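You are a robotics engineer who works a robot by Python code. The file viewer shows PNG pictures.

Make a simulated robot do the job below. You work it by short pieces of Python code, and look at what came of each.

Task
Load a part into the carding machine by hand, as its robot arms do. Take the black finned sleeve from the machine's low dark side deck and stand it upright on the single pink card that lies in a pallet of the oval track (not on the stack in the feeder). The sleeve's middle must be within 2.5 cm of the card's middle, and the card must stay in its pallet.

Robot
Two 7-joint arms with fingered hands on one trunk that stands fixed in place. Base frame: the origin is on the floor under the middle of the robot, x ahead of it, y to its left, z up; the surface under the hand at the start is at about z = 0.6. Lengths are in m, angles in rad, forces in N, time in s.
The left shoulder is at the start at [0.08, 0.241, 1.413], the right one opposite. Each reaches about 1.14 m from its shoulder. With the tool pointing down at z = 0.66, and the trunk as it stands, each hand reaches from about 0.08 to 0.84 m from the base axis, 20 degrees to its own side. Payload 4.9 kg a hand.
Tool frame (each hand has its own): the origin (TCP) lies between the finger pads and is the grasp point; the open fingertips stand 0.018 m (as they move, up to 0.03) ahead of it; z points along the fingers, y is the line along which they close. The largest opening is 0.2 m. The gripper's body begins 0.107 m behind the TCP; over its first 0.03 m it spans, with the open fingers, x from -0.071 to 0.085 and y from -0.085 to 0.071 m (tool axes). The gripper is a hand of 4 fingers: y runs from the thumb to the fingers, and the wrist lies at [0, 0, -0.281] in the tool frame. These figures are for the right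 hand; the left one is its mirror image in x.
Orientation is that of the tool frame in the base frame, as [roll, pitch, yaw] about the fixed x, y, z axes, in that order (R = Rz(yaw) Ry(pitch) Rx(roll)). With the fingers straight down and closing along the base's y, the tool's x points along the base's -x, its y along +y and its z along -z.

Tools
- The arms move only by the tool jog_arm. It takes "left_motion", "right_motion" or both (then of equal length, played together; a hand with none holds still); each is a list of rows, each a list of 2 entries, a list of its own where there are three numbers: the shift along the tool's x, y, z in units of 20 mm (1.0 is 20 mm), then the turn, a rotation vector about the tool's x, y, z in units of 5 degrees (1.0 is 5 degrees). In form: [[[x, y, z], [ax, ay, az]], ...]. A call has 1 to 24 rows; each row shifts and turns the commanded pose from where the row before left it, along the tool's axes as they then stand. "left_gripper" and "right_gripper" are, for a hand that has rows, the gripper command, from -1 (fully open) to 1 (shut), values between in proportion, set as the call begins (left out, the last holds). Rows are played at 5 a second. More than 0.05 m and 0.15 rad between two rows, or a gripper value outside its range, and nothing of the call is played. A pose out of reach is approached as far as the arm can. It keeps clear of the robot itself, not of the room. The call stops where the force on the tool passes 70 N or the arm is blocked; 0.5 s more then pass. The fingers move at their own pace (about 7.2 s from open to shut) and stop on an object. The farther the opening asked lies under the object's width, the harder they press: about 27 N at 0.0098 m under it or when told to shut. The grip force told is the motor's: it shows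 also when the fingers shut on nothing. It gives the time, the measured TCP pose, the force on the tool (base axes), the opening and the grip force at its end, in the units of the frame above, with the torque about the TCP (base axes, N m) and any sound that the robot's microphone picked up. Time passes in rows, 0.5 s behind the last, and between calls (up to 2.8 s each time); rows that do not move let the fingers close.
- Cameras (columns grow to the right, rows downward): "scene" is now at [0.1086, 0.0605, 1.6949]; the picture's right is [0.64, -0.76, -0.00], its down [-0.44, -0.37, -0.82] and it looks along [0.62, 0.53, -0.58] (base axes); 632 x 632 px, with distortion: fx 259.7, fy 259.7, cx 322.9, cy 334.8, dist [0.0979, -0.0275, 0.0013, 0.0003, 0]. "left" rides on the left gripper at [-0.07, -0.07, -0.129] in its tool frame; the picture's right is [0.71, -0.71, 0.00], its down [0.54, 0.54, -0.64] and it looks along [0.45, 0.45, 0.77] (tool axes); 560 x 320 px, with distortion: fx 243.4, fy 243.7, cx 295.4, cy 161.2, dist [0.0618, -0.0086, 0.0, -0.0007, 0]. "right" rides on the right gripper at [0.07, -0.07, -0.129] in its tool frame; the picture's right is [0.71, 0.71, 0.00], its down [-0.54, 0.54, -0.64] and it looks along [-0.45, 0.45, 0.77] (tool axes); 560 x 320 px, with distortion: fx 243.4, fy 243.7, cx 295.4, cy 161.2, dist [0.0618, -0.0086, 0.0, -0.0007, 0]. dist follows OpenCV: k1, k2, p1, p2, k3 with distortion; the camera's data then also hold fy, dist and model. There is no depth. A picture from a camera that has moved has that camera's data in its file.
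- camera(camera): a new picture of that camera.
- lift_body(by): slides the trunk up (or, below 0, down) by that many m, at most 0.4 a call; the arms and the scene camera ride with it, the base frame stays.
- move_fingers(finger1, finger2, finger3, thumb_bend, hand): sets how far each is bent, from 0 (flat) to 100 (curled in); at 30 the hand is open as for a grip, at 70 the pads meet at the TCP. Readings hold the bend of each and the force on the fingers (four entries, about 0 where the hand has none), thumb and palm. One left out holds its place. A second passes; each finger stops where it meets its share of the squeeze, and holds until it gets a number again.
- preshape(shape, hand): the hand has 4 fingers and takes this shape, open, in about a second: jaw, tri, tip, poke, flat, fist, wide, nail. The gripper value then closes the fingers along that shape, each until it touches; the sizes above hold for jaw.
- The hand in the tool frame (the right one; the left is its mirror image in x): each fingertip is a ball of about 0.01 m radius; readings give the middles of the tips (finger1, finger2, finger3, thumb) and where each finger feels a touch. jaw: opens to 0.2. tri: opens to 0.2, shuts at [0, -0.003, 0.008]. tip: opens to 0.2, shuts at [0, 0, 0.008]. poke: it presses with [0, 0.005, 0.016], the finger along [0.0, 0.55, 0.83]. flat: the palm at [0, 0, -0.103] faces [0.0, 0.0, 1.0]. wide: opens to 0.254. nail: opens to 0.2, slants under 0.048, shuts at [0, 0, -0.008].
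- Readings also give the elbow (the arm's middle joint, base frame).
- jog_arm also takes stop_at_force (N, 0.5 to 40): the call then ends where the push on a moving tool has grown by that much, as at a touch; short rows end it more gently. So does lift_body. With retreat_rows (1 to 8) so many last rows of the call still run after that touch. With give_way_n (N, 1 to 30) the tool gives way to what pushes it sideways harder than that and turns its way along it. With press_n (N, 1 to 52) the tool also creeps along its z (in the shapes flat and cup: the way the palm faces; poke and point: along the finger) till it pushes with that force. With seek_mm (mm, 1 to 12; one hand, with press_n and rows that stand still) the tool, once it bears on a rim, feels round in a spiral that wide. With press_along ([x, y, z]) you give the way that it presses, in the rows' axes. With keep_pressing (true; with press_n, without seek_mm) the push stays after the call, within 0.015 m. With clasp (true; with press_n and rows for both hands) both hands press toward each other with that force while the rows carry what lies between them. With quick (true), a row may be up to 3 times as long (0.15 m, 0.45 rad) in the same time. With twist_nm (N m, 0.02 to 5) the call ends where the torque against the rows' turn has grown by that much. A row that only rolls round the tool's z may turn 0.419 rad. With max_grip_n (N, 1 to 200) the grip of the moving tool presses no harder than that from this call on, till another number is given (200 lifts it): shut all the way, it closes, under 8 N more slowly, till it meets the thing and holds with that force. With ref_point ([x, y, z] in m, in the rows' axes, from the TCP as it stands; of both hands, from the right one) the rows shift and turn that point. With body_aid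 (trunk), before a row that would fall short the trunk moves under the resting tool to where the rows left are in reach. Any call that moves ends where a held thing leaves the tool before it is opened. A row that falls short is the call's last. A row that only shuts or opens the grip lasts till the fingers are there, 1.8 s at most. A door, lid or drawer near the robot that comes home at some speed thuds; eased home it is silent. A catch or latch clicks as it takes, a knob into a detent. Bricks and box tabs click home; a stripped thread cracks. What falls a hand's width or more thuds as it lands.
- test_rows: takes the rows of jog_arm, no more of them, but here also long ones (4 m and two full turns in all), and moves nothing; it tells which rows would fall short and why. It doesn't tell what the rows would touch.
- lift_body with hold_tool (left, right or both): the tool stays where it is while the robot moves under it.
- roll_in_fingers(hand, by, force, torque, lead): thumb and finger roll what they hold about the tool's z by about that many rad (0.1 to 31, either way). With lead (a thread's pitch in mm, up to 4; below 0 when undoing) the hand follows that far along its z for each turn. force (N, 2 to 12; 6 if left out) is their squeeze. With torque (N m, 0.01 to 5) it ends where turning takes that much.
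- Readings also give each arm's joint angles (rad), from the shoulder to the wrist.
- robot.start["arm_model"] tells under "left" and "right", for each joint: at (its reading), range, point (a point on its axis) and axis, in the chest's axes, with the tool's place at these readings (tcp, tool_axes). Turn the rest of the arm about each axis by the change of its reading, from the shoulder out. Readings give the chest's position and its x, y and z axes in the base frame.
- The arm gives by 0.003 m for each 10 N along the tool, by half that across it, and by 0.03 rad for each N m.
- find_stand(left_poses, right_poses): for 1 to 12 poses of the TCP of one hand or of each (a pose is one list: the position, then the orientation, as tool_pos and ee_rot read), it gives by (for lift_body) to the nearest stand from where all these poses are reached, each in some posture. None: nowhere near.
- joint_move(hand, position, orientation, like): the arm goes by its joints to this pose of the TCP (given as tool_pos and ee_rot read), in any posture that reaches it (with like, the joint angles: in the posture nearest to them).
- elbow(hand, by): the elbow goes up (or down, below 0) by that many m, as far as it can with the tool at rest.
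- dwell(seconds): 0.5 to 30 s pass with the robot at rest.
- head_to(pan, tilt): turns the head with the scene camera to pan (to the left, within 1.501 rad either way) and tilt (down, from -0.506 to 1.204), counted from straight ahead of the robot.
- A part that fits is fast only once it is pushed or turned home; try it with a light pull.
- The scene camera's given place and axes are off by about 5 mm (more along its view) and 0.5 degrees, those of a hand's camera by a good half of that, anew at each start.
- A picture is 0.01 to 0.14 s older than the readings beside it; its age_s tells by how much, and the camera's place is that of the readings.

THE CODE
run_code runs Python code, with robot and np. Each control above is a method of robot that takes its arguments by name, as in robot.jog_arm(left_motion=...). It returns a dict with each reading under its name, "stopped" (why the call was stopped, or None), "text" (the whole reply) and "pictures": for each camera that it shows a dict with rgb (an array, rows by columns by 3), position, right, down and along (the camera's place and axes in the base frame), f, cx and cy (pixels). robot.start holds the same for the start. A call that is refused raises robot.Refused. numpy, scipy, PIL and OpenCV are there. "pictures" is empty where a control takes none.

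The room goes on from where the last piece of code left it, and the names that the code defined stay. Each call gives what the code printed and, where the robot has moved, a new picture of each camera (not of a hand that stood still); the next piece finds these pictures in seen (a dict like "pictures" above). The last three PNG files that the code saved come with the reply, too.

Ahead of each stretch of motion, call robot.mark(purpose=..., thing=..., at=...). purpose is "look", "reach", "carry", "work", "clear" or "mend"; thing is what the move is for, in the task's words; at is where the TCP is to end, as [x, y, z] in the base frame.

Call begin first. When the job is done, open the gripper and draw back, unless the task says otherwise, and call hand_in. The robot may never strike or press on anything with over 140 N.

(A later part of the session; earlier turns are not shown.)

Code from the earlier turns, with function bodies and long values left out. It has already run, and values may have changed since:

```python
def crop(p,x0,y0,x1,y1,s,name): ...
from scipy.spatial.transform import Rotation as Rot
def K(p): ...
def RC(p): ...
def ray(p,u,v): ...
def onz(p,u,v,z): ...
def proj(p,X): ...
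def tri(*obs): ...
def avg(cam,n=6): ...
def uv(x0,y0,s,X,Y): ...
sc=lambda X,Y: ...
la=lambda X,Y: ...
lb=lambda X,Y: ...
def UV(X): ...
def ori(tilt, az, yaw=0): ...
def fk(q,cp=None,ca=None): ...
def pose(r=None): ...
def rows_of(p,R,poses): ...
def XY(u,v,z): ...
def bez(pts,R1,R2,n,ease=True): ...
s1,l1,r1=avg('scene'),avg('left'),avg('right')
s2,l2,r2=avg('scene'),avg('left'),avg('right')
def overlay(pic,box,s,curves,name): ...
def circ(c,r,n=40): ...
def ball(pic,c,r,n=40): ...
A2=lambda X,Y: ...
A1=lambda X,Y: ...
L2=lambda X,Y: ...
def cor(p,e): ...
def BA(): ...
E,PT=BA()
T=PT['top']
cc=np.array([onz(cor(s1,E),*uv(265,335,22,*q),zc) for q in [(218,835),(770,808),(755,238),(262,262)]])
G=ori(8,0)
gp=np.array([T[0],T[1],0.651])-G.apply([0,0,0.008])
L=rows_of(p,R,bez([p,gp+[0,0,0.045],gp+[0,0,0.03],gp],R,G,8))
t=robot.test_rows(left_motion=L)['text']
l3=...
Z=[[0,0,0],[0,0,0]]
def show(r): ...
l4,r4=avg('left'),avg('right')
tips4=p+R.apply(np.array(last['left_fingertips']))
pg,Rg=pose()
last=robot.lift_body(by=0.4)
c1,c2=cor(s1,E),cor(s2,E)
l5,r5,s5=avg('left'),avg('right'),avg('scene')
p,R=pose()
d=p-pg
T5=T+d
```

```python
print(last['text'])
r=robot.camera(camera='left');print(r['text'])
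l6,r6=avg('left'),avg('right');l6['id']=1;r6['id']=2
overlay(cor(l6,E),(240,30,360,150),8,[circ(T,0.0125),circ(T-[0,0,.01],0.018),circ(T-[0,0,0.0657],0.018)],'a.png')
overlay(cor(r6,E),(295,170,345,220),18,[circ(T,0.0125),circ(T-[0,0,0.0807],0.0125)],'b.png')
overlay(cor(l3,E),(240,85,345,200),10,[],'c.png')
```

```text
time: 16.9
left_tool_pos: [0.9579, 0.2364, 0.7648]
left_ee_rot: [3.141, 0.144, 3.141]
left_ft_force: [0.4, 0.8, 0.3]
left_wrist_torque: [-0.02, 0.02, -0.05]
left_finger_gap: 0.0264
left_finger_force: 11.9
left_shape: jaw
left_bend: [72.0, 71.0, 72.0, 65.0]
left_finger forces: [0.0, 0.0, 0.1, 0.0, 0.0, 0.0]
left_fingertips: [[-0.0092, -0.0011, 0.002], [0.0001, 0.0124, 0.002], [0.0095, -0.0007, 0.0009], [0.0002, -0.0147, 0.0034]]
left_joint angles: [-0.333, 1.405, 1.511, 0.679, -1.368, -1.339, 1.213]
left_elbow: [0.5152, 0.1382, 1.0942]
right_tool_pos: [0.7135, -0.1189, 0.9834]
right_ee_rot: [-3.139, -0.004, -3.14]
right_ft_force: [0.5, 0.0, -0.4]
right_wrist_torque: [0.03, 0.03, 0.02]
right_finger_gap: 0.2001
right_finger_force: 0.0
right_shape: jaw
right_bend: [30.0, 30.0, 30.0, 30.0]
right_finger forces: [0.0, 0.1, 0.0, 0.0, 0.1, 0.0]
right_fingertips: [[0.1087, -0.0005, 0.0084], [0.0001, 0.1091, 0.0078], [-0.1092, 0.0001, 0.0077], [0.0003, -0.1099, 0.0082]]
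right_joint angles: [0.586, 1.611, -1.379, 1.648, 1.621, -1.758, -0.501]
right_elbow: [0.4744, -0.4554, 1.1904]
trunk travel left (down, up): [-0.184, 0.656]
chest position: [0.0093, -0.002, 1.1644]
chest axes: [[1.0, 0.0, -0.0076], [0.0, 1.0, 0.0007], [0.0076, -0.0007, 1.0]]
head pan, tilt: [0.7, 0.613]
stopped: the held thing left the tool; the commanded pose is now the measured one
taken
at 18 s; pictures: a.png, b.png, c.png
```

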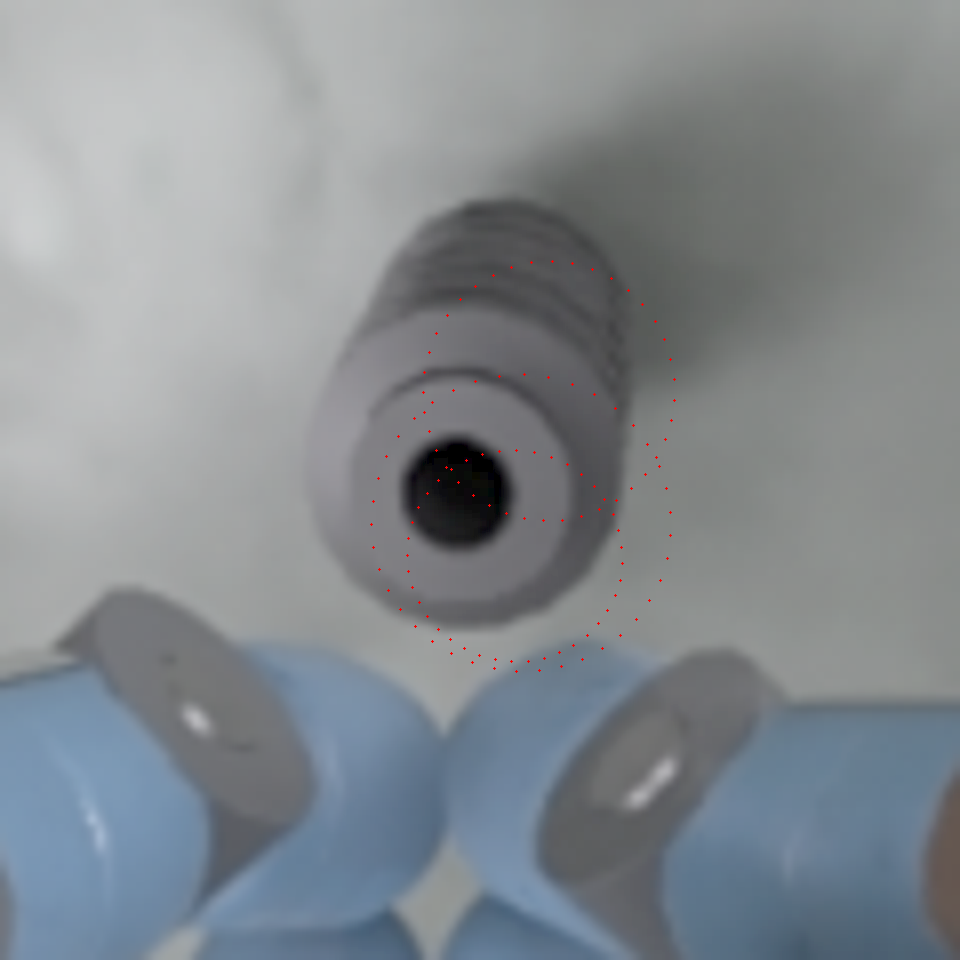

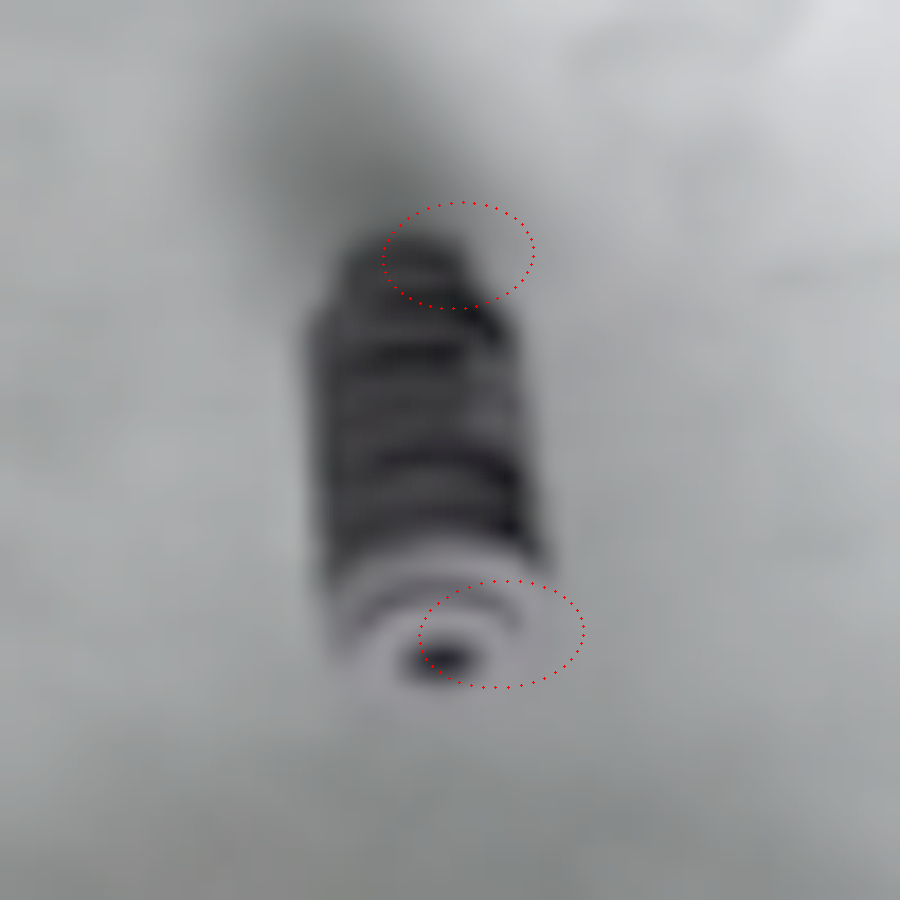

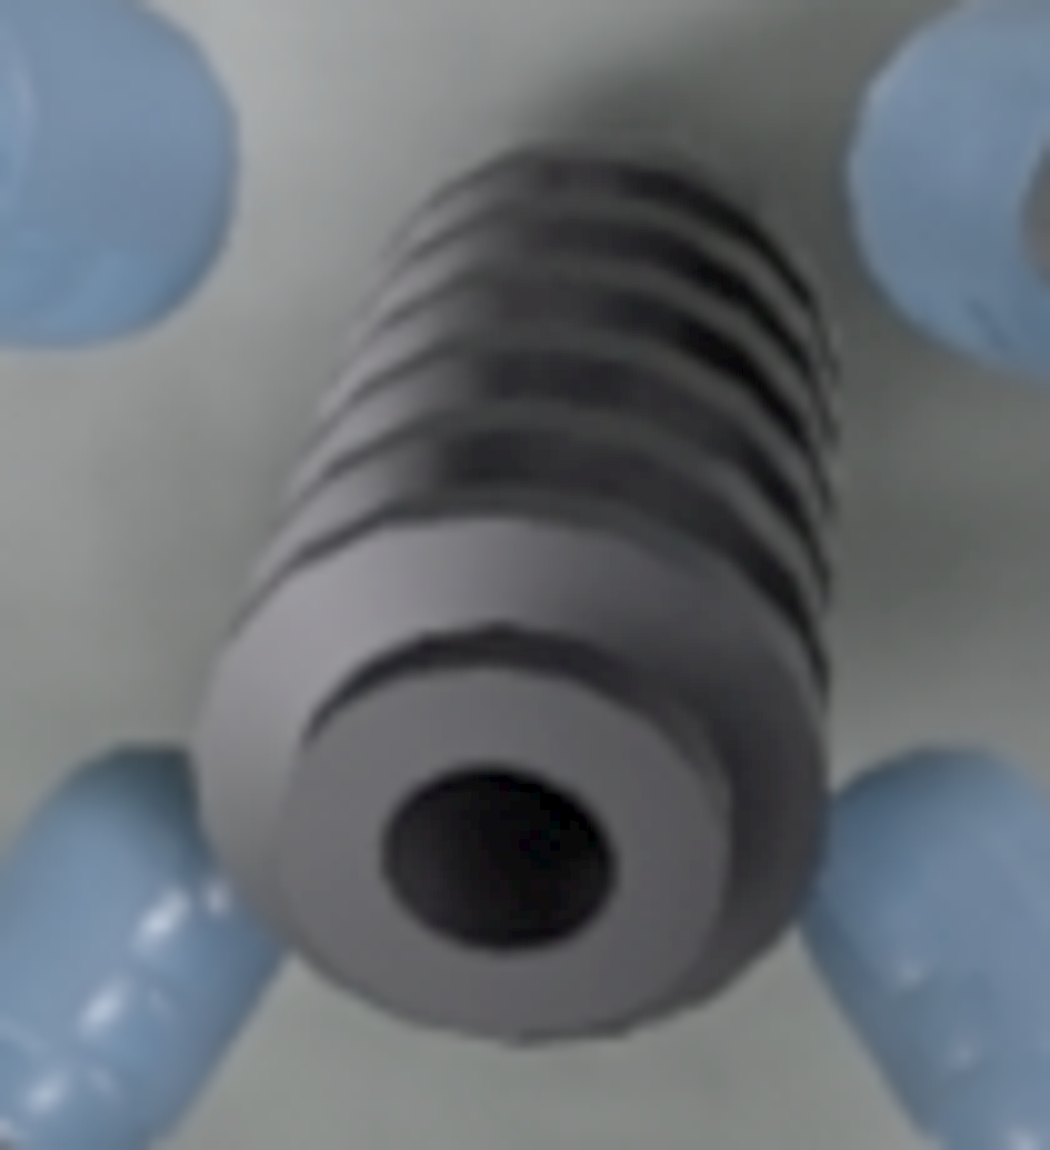

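```python
T2,e=tri((cor(l6,E),*uv(240,30,8,458,492)),(cor(r6,E),*uv(295,170,18,440,660)));print(T2,e,onz(cor(l6,E),*uv(240,30,8,458,492),T[2]))
T2=onz(cor(l6,E),*uv(240,30,8,458,492),T[2])
print(l6['position']-l4['position'],pose()[0]-pg)
G=ori(9,0)
gp=np.array([T2[0],T2[1],0.641])-G.apply([0,0,0.008]);print(gp)
p,R=pose()
L=rows_of(p,R,bez([p,gp+[0,0,0.12]],R,G,10))
t=robot.test_rows(left_motion=L)['text'];print(t)
if t.startswith('every row') and max(e)<0.002:
    robot.mark(purpose='mend',thing='black finned sleeve',at=gp.tolist())
    last=robot.jog_arm(left_motion=L,left_gripper=0.3);show(last)
```

```text
[0.968  0.2364 0.6805] [0.0007, 0.0007] [0.9676 0.2369 0.6807]
[-0.0012  0.0012  0.1078] [ 0.0017 -0.0001  0.1061]
[0.9663 0.2369 0.6489]
every row is in reach
left fingertips at the last pose, as now bent (base frame): [[0.978, 0.237, 0.765], [0.966, 0.251, 0.763], [0.953, 0.237, 0.761], [0.966, 0.223, 0.763]]
None
time: 20.8
left_tool_pos: [0.9657, 0.2367, 0.7729]
left_ee_rot: [3.141, 0.154, 3.141]
left_ft_force: [0.1, -0.3, -0.5]
left_wrist_torque: [-0.03, 0.01, 0.03]
left_finger_gap: 0.0701
left_finger_force: 0.0
left_shape: jaw
left_bend: [56.0, 56.0, 56.0, 56.0]
left_finger forces: [0.1, 0.0, 0.0, 0.1, 0.1, 0.0]
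left_fingertips: [[-0.0449, -0.0007, 0.0074], [-0.0001, 0.0445, 0.0082], [0.0446, -0.0004, 0.008], [0.0002, -0.0449, 0.0083]]
left_joint angles: [-0.312, 1.41, 1.501, 0.639, -1.367, -1.332, 1.234]
left_elbow: [0.515, 0.1434, 1.0988]
left joints allow a turn about the tool's z of: [4.189, -1.745]
trunk travel left (down, up): [-0.184, 0.656]
chest position: [0.0077, -0.0002, 1.1677]
chest axes: [[1.0, 0.0, -0.0062], [0.0, 1.0, 0.0007], [0.0062, -0.0007, 1.0]]
head pan, tilt: [0.7, 0.613]
at 21 s; pictures: scene, left
```

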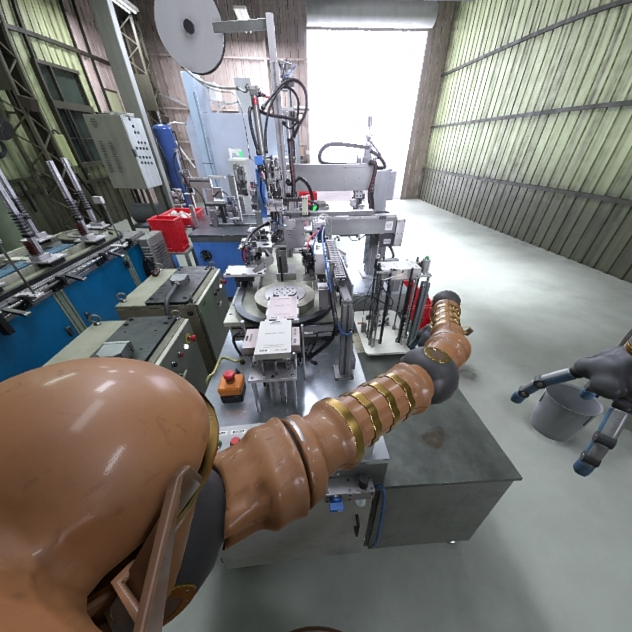

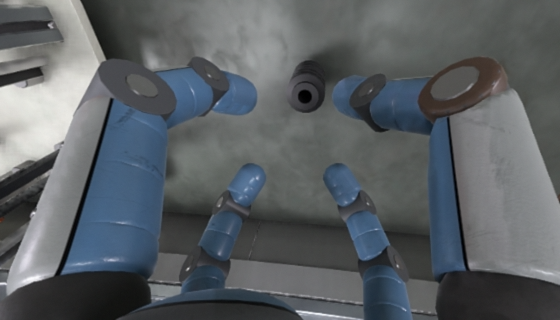

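```python
last=robot.lift_body(by=-0.125);show(last)
l7,r7=avg('left'),avg('right');l7=avg('left');l7['id']=1;r7['id']=2
p,R=pose();tips7=p+R.apply(np.array(last['left_fingertips']));print(tips7,tips7.mean(0))
overlay(cor(l7,E),(180,60,420,260),5,[ball(l7,t,0.01) for t in tips7]+[circ(T2,0.0125),circ(T2-[0,0,.01],0.018),circ(T2-[0,0,0.0657],0.018)],'a.png')
overlay(cor(r7,E),(290,205,360,270),14,[ball(r7,t,0.01) for t in tips7]+[circ(T2,0.0125),circ(T2-[0,0,0.0807],0.0125)],'b.png')
```

```text
None
time: 22.7
left_tool_pos: [0.965, 0.2374, 0.6485]
left_ee_rot: [3.139, 0.156, 3.141]
left_ft_force: [-0.1, -0.9, -0.4]
left_wrist_torque: [0.0, -0.01, 0.02]
left_finger_gap: 0.0701
left_finger_force: 0.1
left_shape: jaw
left_bend: [56.0, 56.0, 56.0, 56.0]
left_finger forces: [0.2, 0.0, 0.1, 0.0, 0.1, 0.1]
left_fingertips: [[-0.0449, -0.0007, 0.0074], [-0.0001, 0.0445, 0.0082], [0.0446, -0.0004, 0.008], [0.0002, -0.0449, 0.0083]]
left_joint angles: [-0.311, 1.419, 1.515, 0.632, -1.384, -1.328, 1.237]
left_elbow: [0.5134, 0.1424, 0.9742]
trunk travel left (down, up): [-0.059, 0.781]
chest position: [0.0062, -0.0003, 1.0398]
chest axes: [[1.0, 0.0, -0.0059], [0.0, 1.0, 0.0006], [0.0059, -0.0006, 1.0]]
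head pan, tilt: [0.7, 0.613]
[[1.0105 0.2367 0.6482]
 [0.9664 0.2819 0.6405]
 [0.9222 0.237  0.6337]
 [0.9661 0.1925 0.6402]] [0.9663 0.237  0.6406]
at 23 s; pictures: scene, right, left, a.png, b.png
```

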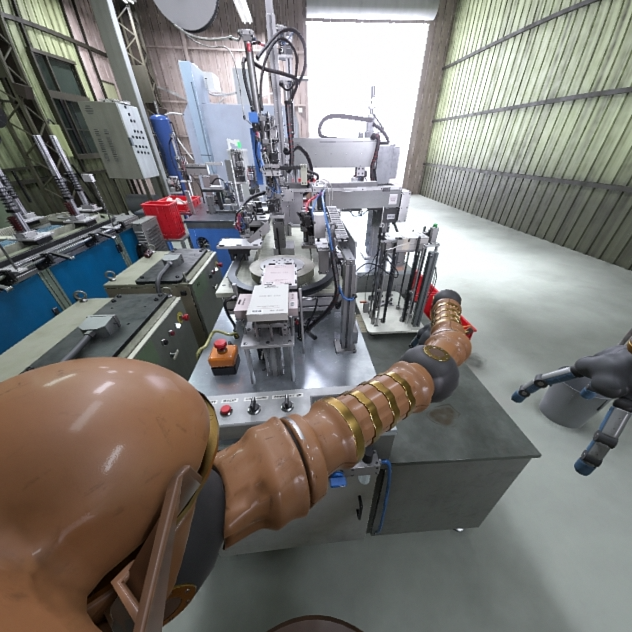

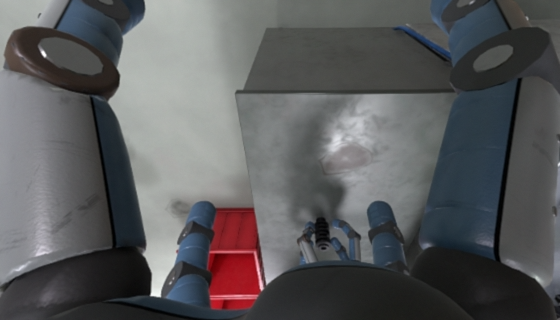

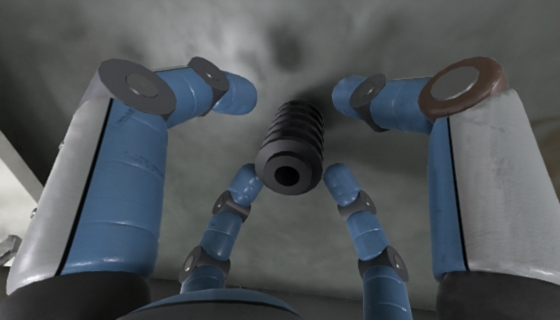

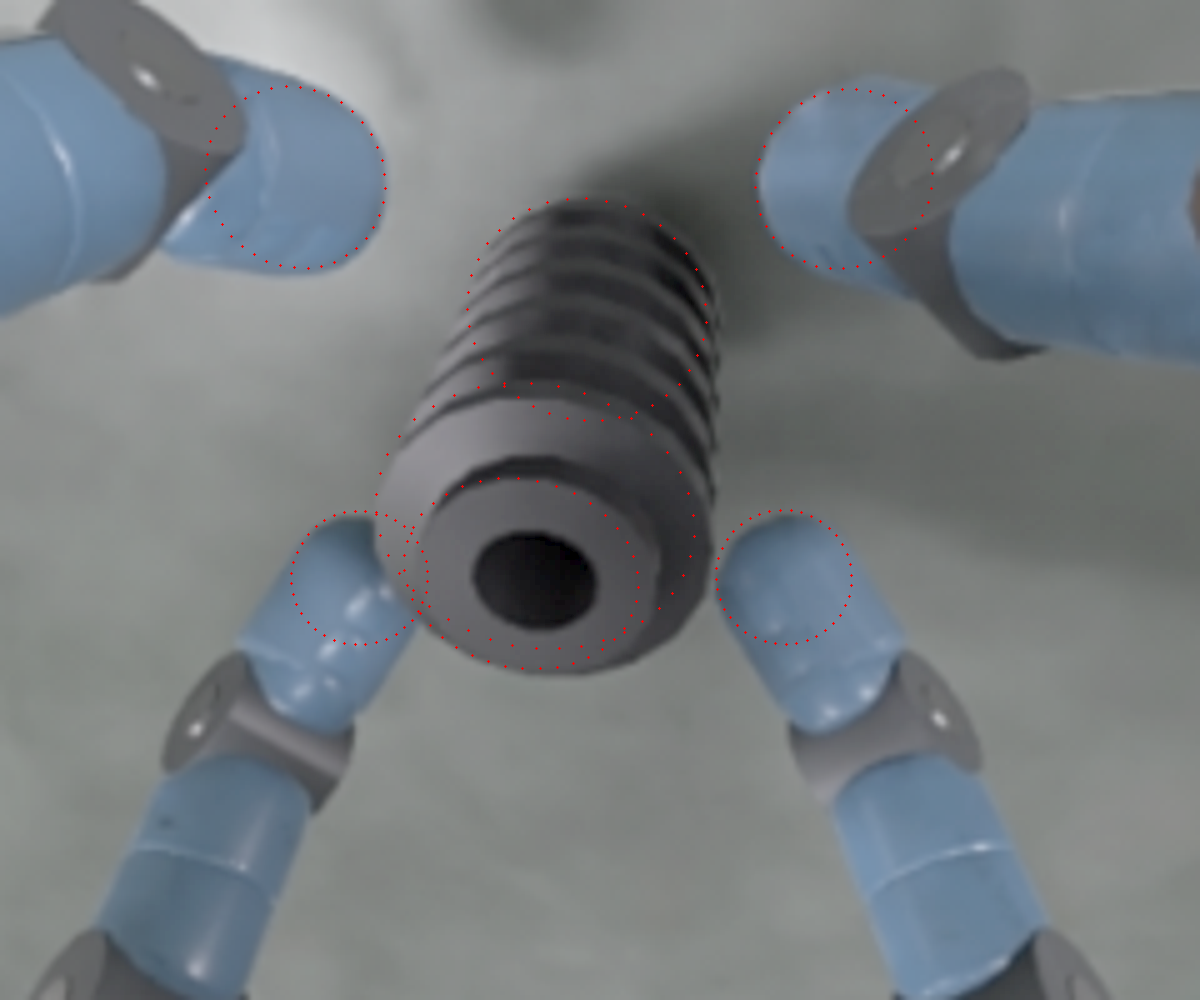

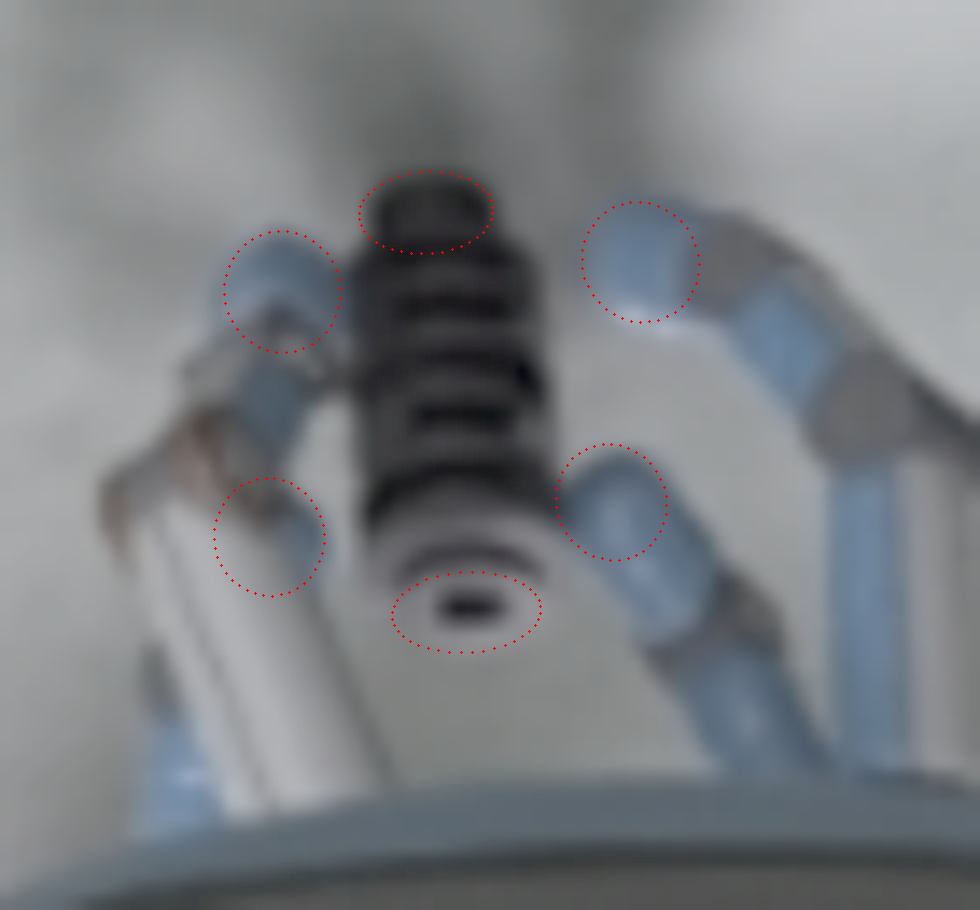

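```python
last=robot.jog_arm(left_motion=[Z],left_gripper=1,max_grip_n=22);show(last)
def check(Tx,box=(290,205,360,270)):
    r=avg('right');l=avg('left');l['id']=1;r['id']=2
    p,R=pose();tp=p+R.apply(np.array(last['left_fingertips']));print(tp,tp.mean(0))
    overlay(cor(l,E),(180,60,420,260),5,[circ(Tx,0.0125),circ(Tx-[0,0,.01],0.018),circ(Tx-[0,0,0.0657],0.018)],'a.png')
    overlay(cor(r,E),box,14,[circ(Tx,0.0125),circ(Tx-[0,0,0.0807],0.0125)],'b.png')
    return l,r
l8,r8=check(T2)
```

```text
None
time: 24.9
left_tool_pos: [0.9647, 0.2367, 0.6478]
left_ee_rot: [3.141, 0.154, 3.141]
left_ft_force: [0.4, -0.3, -1.2]
left_mean force: [-0.08, 0.11, 0.06]
left_wrist_torque: [-0.02, -0.01, -0.01]
left_finger_gap: 0.033
left_finger_force: 15.5
left_shape: jaw
left_bend: [64.0, 63.0, 64.0, 64.0]
left_finger forces: [13.7, 14.0, 13.6, 0.0, 14.2, 0.0]
left_fingertips: [[-0.0267, 0.0, 0.0077], [0.0001, 0.027, 0.0082], [0.0252, -0.0002, 0.008], [0.0004, -0.0249, 0.0071]]
left_touch: [[-0.0204, -0.0002, 0.006], [0.0004, 0.02, 0.0079], [0.0174, 0.0002, 0.0096], [0.0005, -0.0177, 0.0081]]
left_joint angles: [-0.309, 1.417, 1.515, 0.628, -1.384, -1.328, 1.239]
left_elbow: [0.5144, 0.1454, 0.9737]
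left joints allow a turn about the tool's z of: [4.189, -1.745]
trunk travel left (down, up): [-0.059, 0.781]
chest position: [0.0065, -0.0003, 1.0397]
chest axes: [[1.0, 0.0, -0.0062], [0.0, 1.0, 0.0007], [0.0062, -0.0007, 1.0]]
head pan, tilt: [0.7, 0.613]
[[0.9923 0.2367 0.6443]
 [0.9659 0.2637 0.6397]
 [0.941  0.2365 0.636 ]
 [0.9654 0.2118 0.6407]] [0.9661 0.2372 0.6402]
at 25 s; pictures: scene, left, a.png, b.png
```

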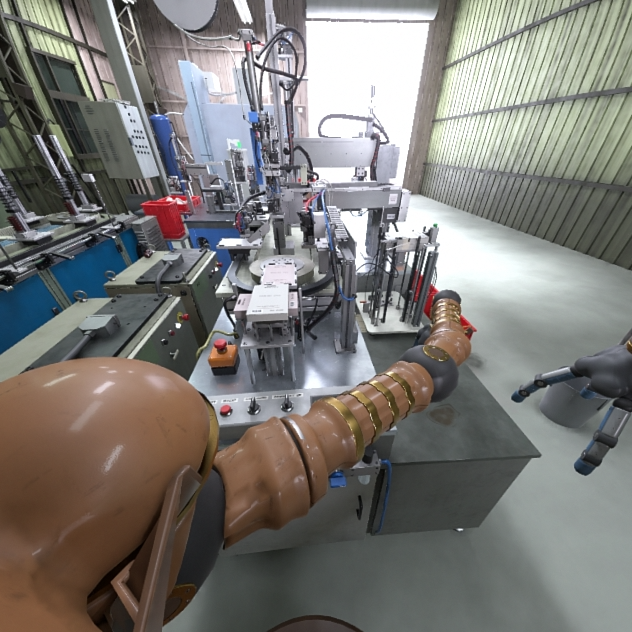

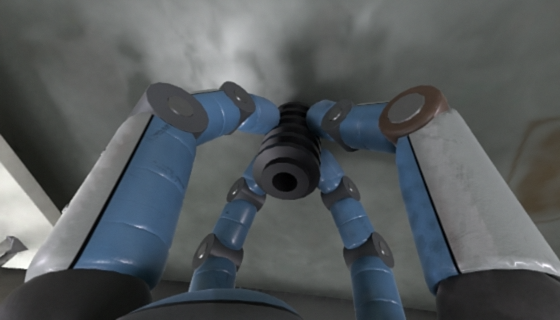

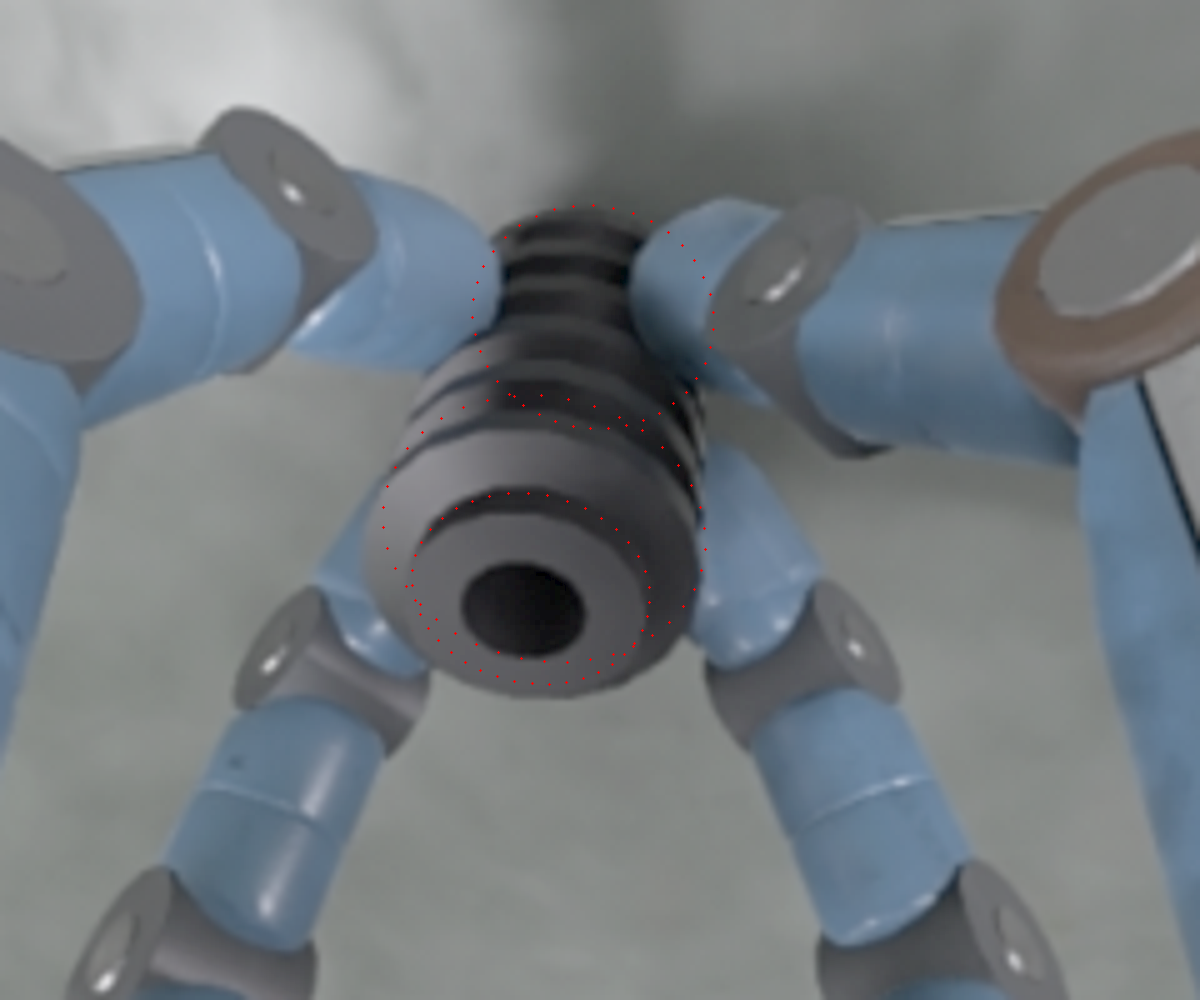

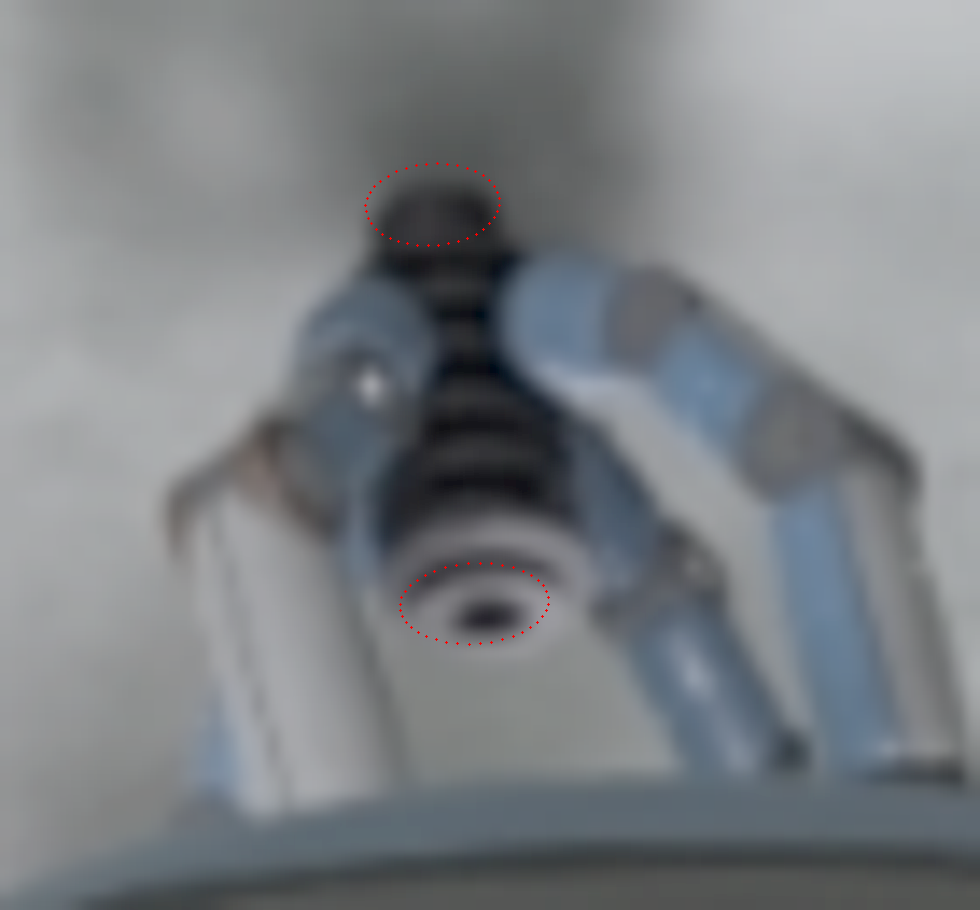

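```python
pg,Rg=pose()
robot.mark(purpose='carry',thing='black finned sleeve',at=(pg+[0,0,0.012]).tolist())
last=robot.jog_arm(left_motion=rows_of(pg,Rg,bez([pg,pg+[0,0,0.012]],Rg,Rg,4)));show(last)
l9,r9=check(T2+pose()[0]-pg)
```

```text
None
time: 26.0
left_tool_pos: [0.965, 0.2363, 0.6597]
left_ee_rot: [3.141, 0.154, 3.141]
left_ft_force: [-0.2, 0.8, -1.1]
left_wrist_torque: [-0.02, 0.02, -0.02]
left_finger_gap: 0.033
left_finger_force: 15.7
left_shape: jaw
left_bend: [64.0, 63.0, 64.0, 64.0]
left_finger forces: [13.4, 13.9, 13.7, 0.0, 14.4, 0.1]
left_fingertips: [[-0.0267, 0.0, 0.0077], [0.0001, 0.027, 0.0082], [0.0236, 0.0002, 0.0083], [0.0004, -0.0249, 0.0071]]
left_touch: [[-0.0199, -0.0003, 0.0053], [0.0004, 0.02, 0.0088], [0.0171, -0.0003, 0.0088], [-0.0003, -0.0169, 0.0083]]
left_joint angles: [-0.318, 1.429, 1.508, 0.648, -1.382, -1.346, 1.23]
left_elbow: [0.5105, 0.1422, 0.9809]
left joints allow a turn about the tool's z of: [4.189, -1.745]
trunk travel left (down, up): [-0.059, 0.781]
chest position: [0.0065, -0.0004, 1.0397]
chest axes: [[1.0, 0.0, -0.0062], [0.0, 1.0, 0.0007], [0.0062, -0.0007, 1.0]]
head pan, tilt: [0.7, 0.613]
[[0.9926 0.2363 0.6562]
 [0.9662 0.2633 0.6516]
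 [0.943  0.2365 0.6479]
 [0.9657 0.2114 0.6526]] [0.9668 0.2369 0.6521]
at 26 s; pictures: scene, left, a.png, b.png
```

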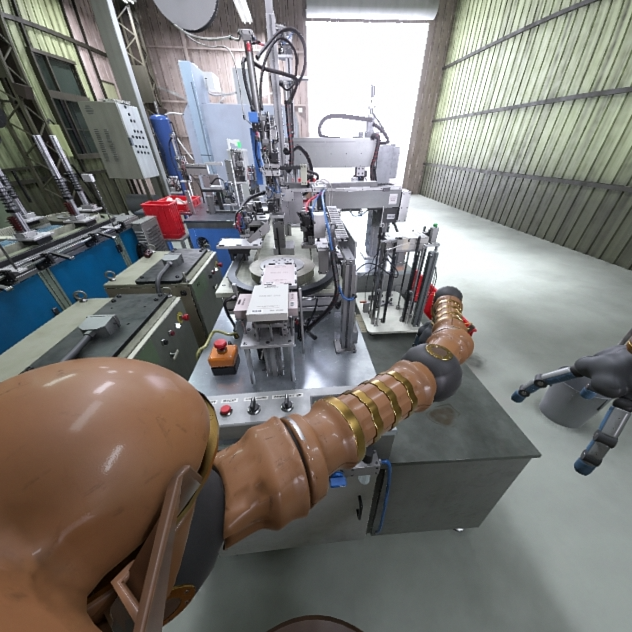

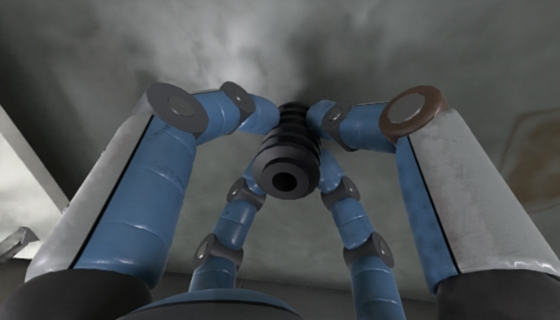

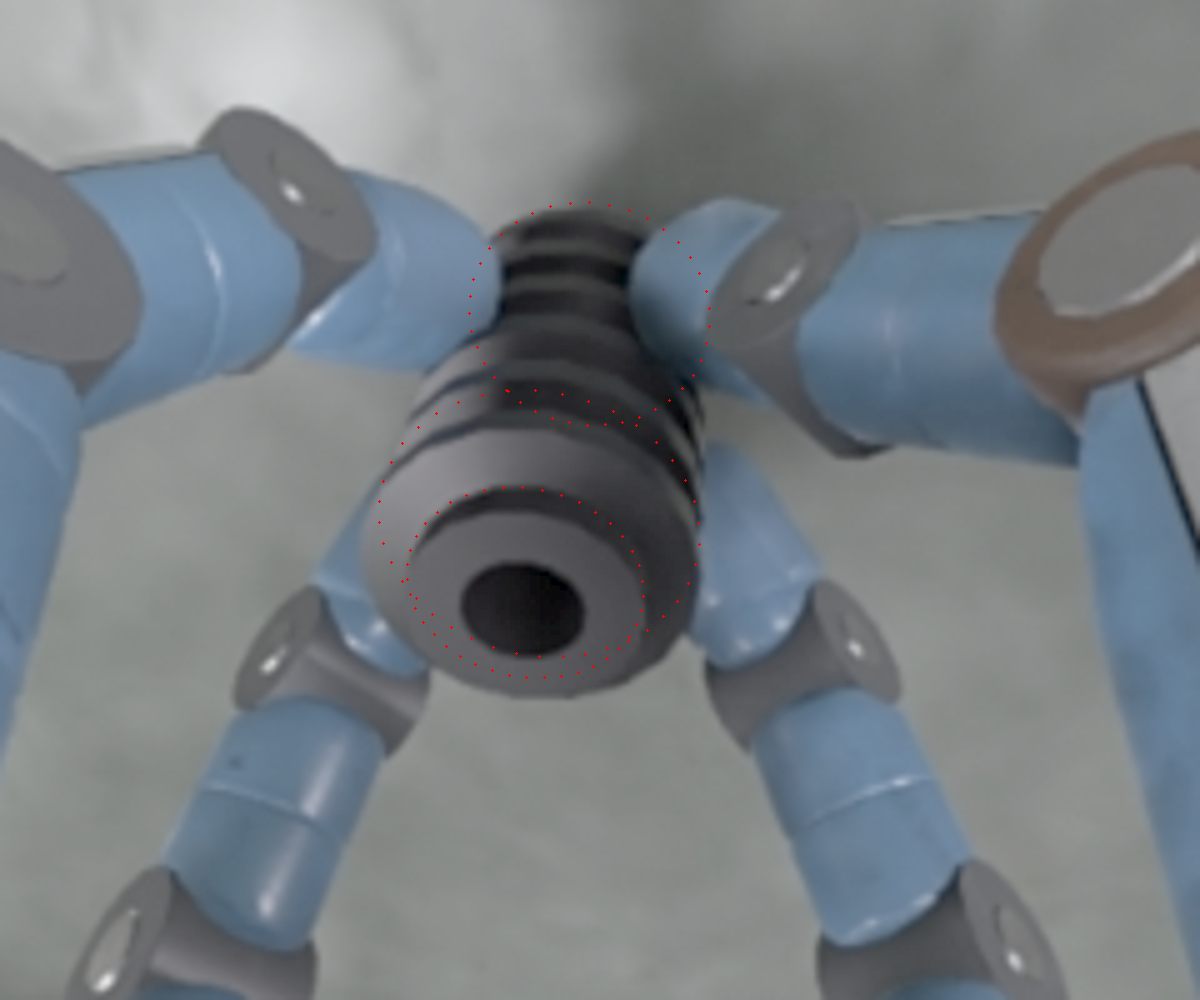

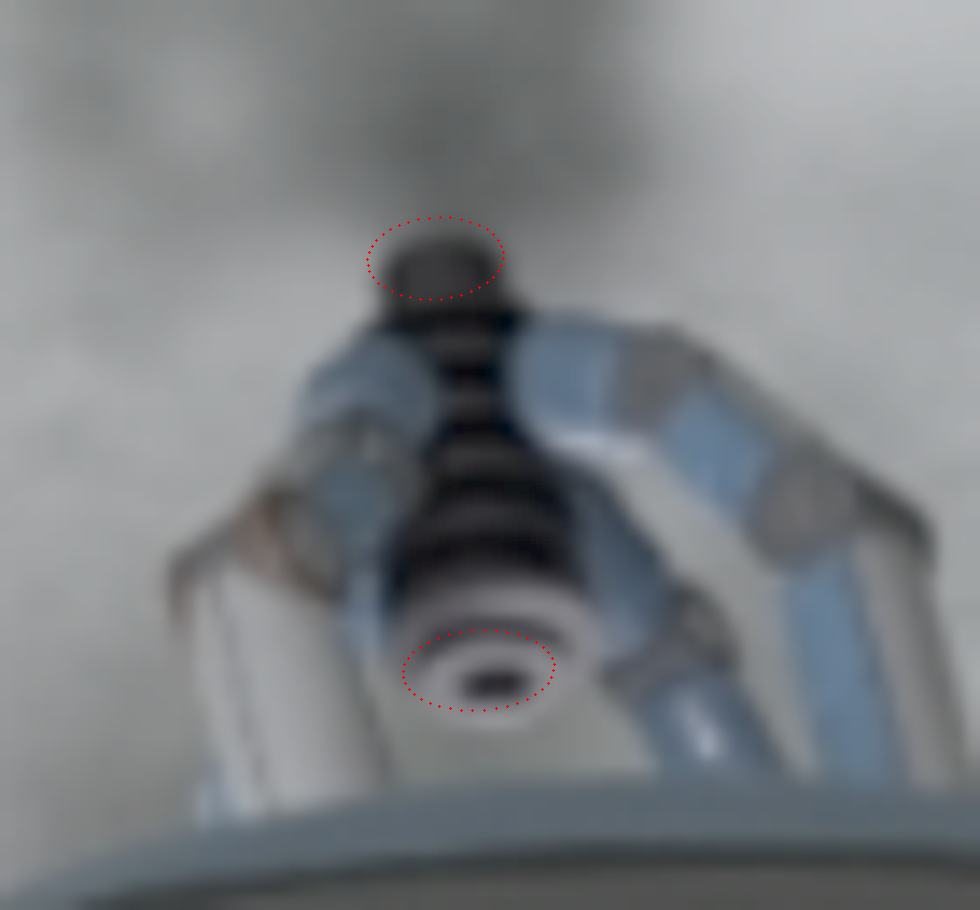

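```python
Ta,e=tri((cor(l7,E),*uv(180,60,5,534,581)),(cor(r7,E),*uv(290,205,14,470,607)));print('standing',Ta,e)
Tb,e=tri((cor(l9,E),*uv(180,60,5,522,609)),(cor(r9,E),*uv(290,205,14,495,685)));print('held',Tb,e)
p,R=pose()
print('top in tool',R.inv().apply(Tb-p))
C=cc.mean(0)
for yaw in (0,20,35):
    Gp=Rot.from_euler('z',yaw,degrees=True)*R
    end=C+[0,0,0.047+0.045]
    path=bez([p,p+[-0.02,0,0.3],XY(0.66,0.36,1.16),XY(0.62,0.02,1.14),XY(0.8,-0.04,1.13),end],R,Gp,24)
    L=rows_of(p,R,path)
    print(yaw,max(np.linalg.norm(r[0])*.02 for r in L),robot.test_rows(left_motion=L)['text'])
print(np.array([UV(a) for a,b in path]))
```

```text
standing [0.9663 0.2363 0.6803] [0.0, 0.0]
held [0.9666 0.2381 0.6945] [0.0006, 0.0006]
top in tool [-0.0069  0.0019 -0.0342]
0 0.057559804446586586 every row is in reach
left fingertips at the last pose, as now bent (base frame): [[0.684, 0.71, 1.07], [0.657, 0.737, 1.065], [0.633, 0.71, 1.061], [0.657, 0.686, 1.066]]
20 0.057559804446586586 every row is in reach
left fingertips at the last pose, as now bent (base frame): [[0.682, 0.72, 1.07], [0.648, 0.736, 1.065], [0.635, 0.703, 1.061], [0.665, 0.688, 1.066]]
35 0.057559804446586586 every row is in reach
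left fingertips at the last pose, as now bent (base frame): [[0.678, 0.726, 1.07], [0.641, 0.733, 1.065], [0.637, 0.698, 1.061], [0.67, 0.691, 1.066]]
[[ 0.8486  0.5145  0.674 ]
 [ 0.8468  0.5128  0.6954]
 [ 0.8435  0.5097  0.7231]
 [ 0.8382  0.5045  0.7563]
 [ 0.8303  0.4963  0.7938]
 [ 0.8196  0.4842  0.8345]
 [ 0.806   0.4672  0.877 ]
 [ 0.79    0.4444  0.9198]
 [ 0.7724  0.4153  0.9613]
 [ 0.7544  0.3797  1.    ]
 [ 0.7375  0.3378  1.0346]
 [ 0.7236  0.2904  1.0642]
 [ 0.7145  0.2388  1.0879]
 [ 0.7124  0.1847  1.1055]
 [ 0.7191  0.1307  1.1167]
 [ 0.7363  0.0803  1.1216]
 [ 0.7637  0.0374  1.121 ]
 [ 0.7985  0.0052  1.1162]
 [ 0.8361 -0.0158  1.1089]
 [ 0.8725 -0.028   1.1007]
 [ 0.9049 -0.0341  1.0924]
 [ 0.9318 -0.0367  1.0848]
 [ 0.9524 -0.0374  1.0785]
 [ 0.966  -0.0373  1.0741]]
at 26 s; pictures: scene
```

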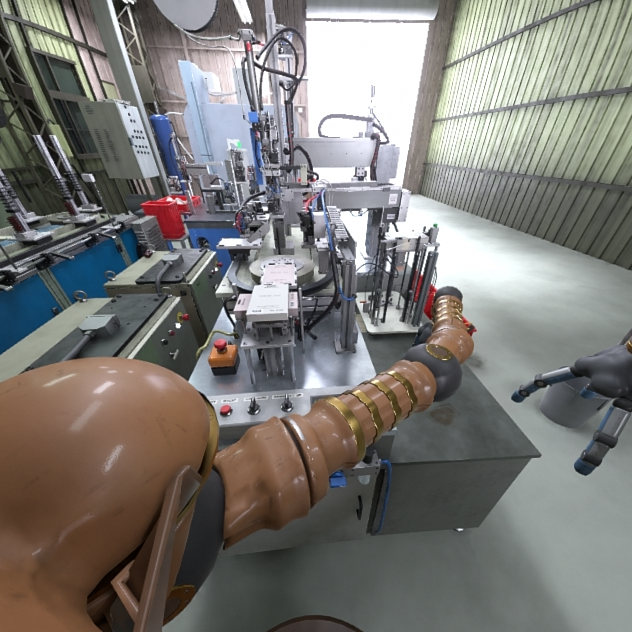

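```python
Gp=Rot.from_euler('z',25,degrees=True)*R
end=C+[0,0,0.047+0.045]
mid=XY(0.735,0.35,1.04);Rm=Rot.from_euler('z',8,degrees=True)*R
L=rows_of(p,R,bez([p,p+[-0.01,0,0.2],XY(0.775,0.44,0.97),mid],R,Rm,16))
t=robot.test_rows(left_motion=L)['text'];print(t,max(np.linalg.norm(r[0])*.02 for r in L))
if t.startswith('every row'):
    robot.mark(purpose='carry',thing='black finned sleeve',at=end.tolist())
    last=robot.jog_arm(left_motion=L);show(last)
```

```text
every row is in reach
left fingertips at the last pose, as now bent (base frame): [[0.793, 0.277, 1.036], [0.763, 0.3, 1.031], [0.744, 0.27, 1.028], [0.77, 0.25, 1.032]] 0.03824113023034904
None
time: 30.2
left_tool_pos: [0.7659, 0.2712, 1.0416]
left_ee_rot: [3.14, 0.156, -3.004]
left_ft_force: [-0.6, -0.4, 0.2]
left_wrist_torque: [-0.05, -0.01, -0.03]
left_finger_gap: 0.033
left_finger_force: 15.4
left_shape: jaw
left_bend: [64.0, 64.0, 64.0, 64.0]
left_finger forces: [13.5, 15.2, 15.2, 0.0, 15.1, 0.0]
left_fingertips: [[-0.0267, 0.0, 0.0077], [0.0001, 0.0263, 0.0086], [0.0236, 0.0002, 0.0083], [-0.0005, -0.0241, 0.0081]]
left_touch: [[-0.0196, -0.0005, 0.0065], [0.0003, 0.0201, 0.0078], [0.0179, 0.0001, 0.0093], [-0.0004, -0.0163, 0.0082]]
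left_joint angles: [-0.695, 1.862, 1.267, 1.463, -1.737, -1.77, 0.88]
left_elbow: [0.4341, -0.0005, 1.1817]
left joints allow a turn about the tool's z of: [3.84, -2.094]
trunk travel left (down, up): [-0.059, 0.781]
chest position: [0.0059, -0.0007, 1.0398]
chest axes: [[1.0, 0.0, -0.0056], [0.0, 1.0, 0.001], [0.0056, -0.001, 1.0]]
head pan, tilt: [0.7, 0.613]
at 30 s; pictures: scene, left
```

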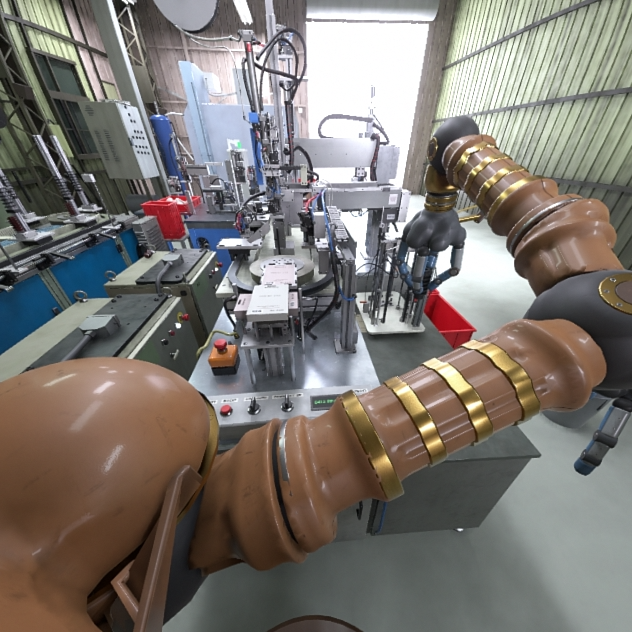

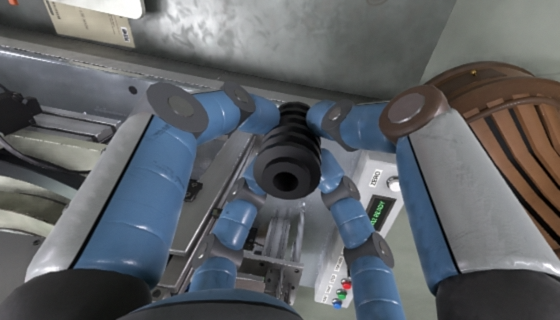

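```python
p,R=pose()
path=bez([p,XY(0.67,0.22,1.16),XY(0.66,0.0,1.15),XY(0.82,-0.04,1.13),end],R,Gp,20)
print(np.array([UV(a) for a,b in path]))
L=rows_of(p,R,path)
t=robot.test_rows(left_motion=L)['text'];print(t,max(np.linalg.norm(r[0])*.02 for r in L))
if t.startswith('every row'):
    last=robot.jog_arm(left_motion=L);show(last)
    s10,l10=avg('scene'),avg('left');s10['id']=0;l10['id']=1
    def poly(c,n=20): return np.concatenate([np.linspace(c[i],c[(i+1)%4],n) for i in range(4)])
    overlay(cor(l10,E),(130,0,470,260),4,[poly(cc),circ(C,0.002,8)],'a.png')
    overlay(cor(s10,E),(230,190,340,300),9,[poly(cc),circ(C,0.002,8)],'b.png')
```

```text
[[ 0.7297  0.3422  1.0483]
 [ 0.7244  0.3297  1.0582]
 [ 0.7177  0.3124  1.0704]
 [ 0.7106  0.2901  1.0836]
 [ 0.7039  0.2629  1.0969]
 [ 0.6986  0.2314  1.1094]
 [ 0.6959  0.1961  1.1201]
 [ 0.6973  0.158   1.1285]
 [ 0.7042  0.1186  1.134 ]
 [ 0.718   0.08    1.1361]
 [ 0.7394  0.0451  1.1348]
 [ 0.7672  0.0163  1.1304]
 [ 0.7991 -0.0051  1.1238]
 [ 0.8322 -0.0196  1.1158]
 [ 0.8642 -0.0286  1.1072]
 [ 0.8935 -0.0337  1.0987]
 [ 0.9191 -0.0363  1.0906]
 [ 0.9401 -0.0372  1.0835]
 [ 0.9559 -0.0374  1.0779]
 [ 0.966  -0.0373  1.0741]]
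every row is in reach
left fingertips at the last pose, as now bent (base frame): [[0.682, 0.723, 1.068], [0.647, 0.736, 1.063], [0.636, 0.702, 1.059], [0.668, 0.69, 1.063]] 0.04100765784656833
None
time: 35.4
left_tool_pos: [0.6558, 0.7119, 1.0715]
left_ee_rot: [3.138, 0.155, -2.704]
left_ft_force: [-0.1, -0.2, -0.3]
left_wrist_torque: [0.02, 0.01, -0.05]
left_finger_gap: 0.0332
left_finger_force: 15.6
left_shape: jaw
left_bend: [63.0, 64.0, 64.0, 64.0]
left_finger forces: [12.8, 14.4, 14.7, 0.0, 14.9, 0.0]
left_fingertips: [[-0.0267, 0.0, 0.0077], [-0.0001, 0.0262, 0.0068], [0.0236, 0.0002, 0.0083], [-0.0005, -0.0241, 0.0081]]
left_touch: [[-0.0191, 0.0006, 0.006], [0.0, 0.0197, 0.0068], [0.0184, 0.0005, 0.0092], [-0.0001, -0.0174, 0.0078]]
left_joint angles: [0.093, 1.962, 1.396, 1.171, -1.751, -1.772, 0.696]
left_elbow: [0.4859, 0.3179, 1.2218]
left joints allow a turn about the tool's z of: [3.665, -2.269]
trunk travel left (down, up): [-0.059, 0.781]
chest position: [0.0052, 0.0009, 1.0414]
chest axes: [[1.0, 0.0, -0.0055], [0.0, 1.0, -0.0008], [0.0055, 0.0008, 1.0]]
head pan, tilt: [0.7, 0.613]
at 35 s; pictures: scene, left, a.png, b.png
```

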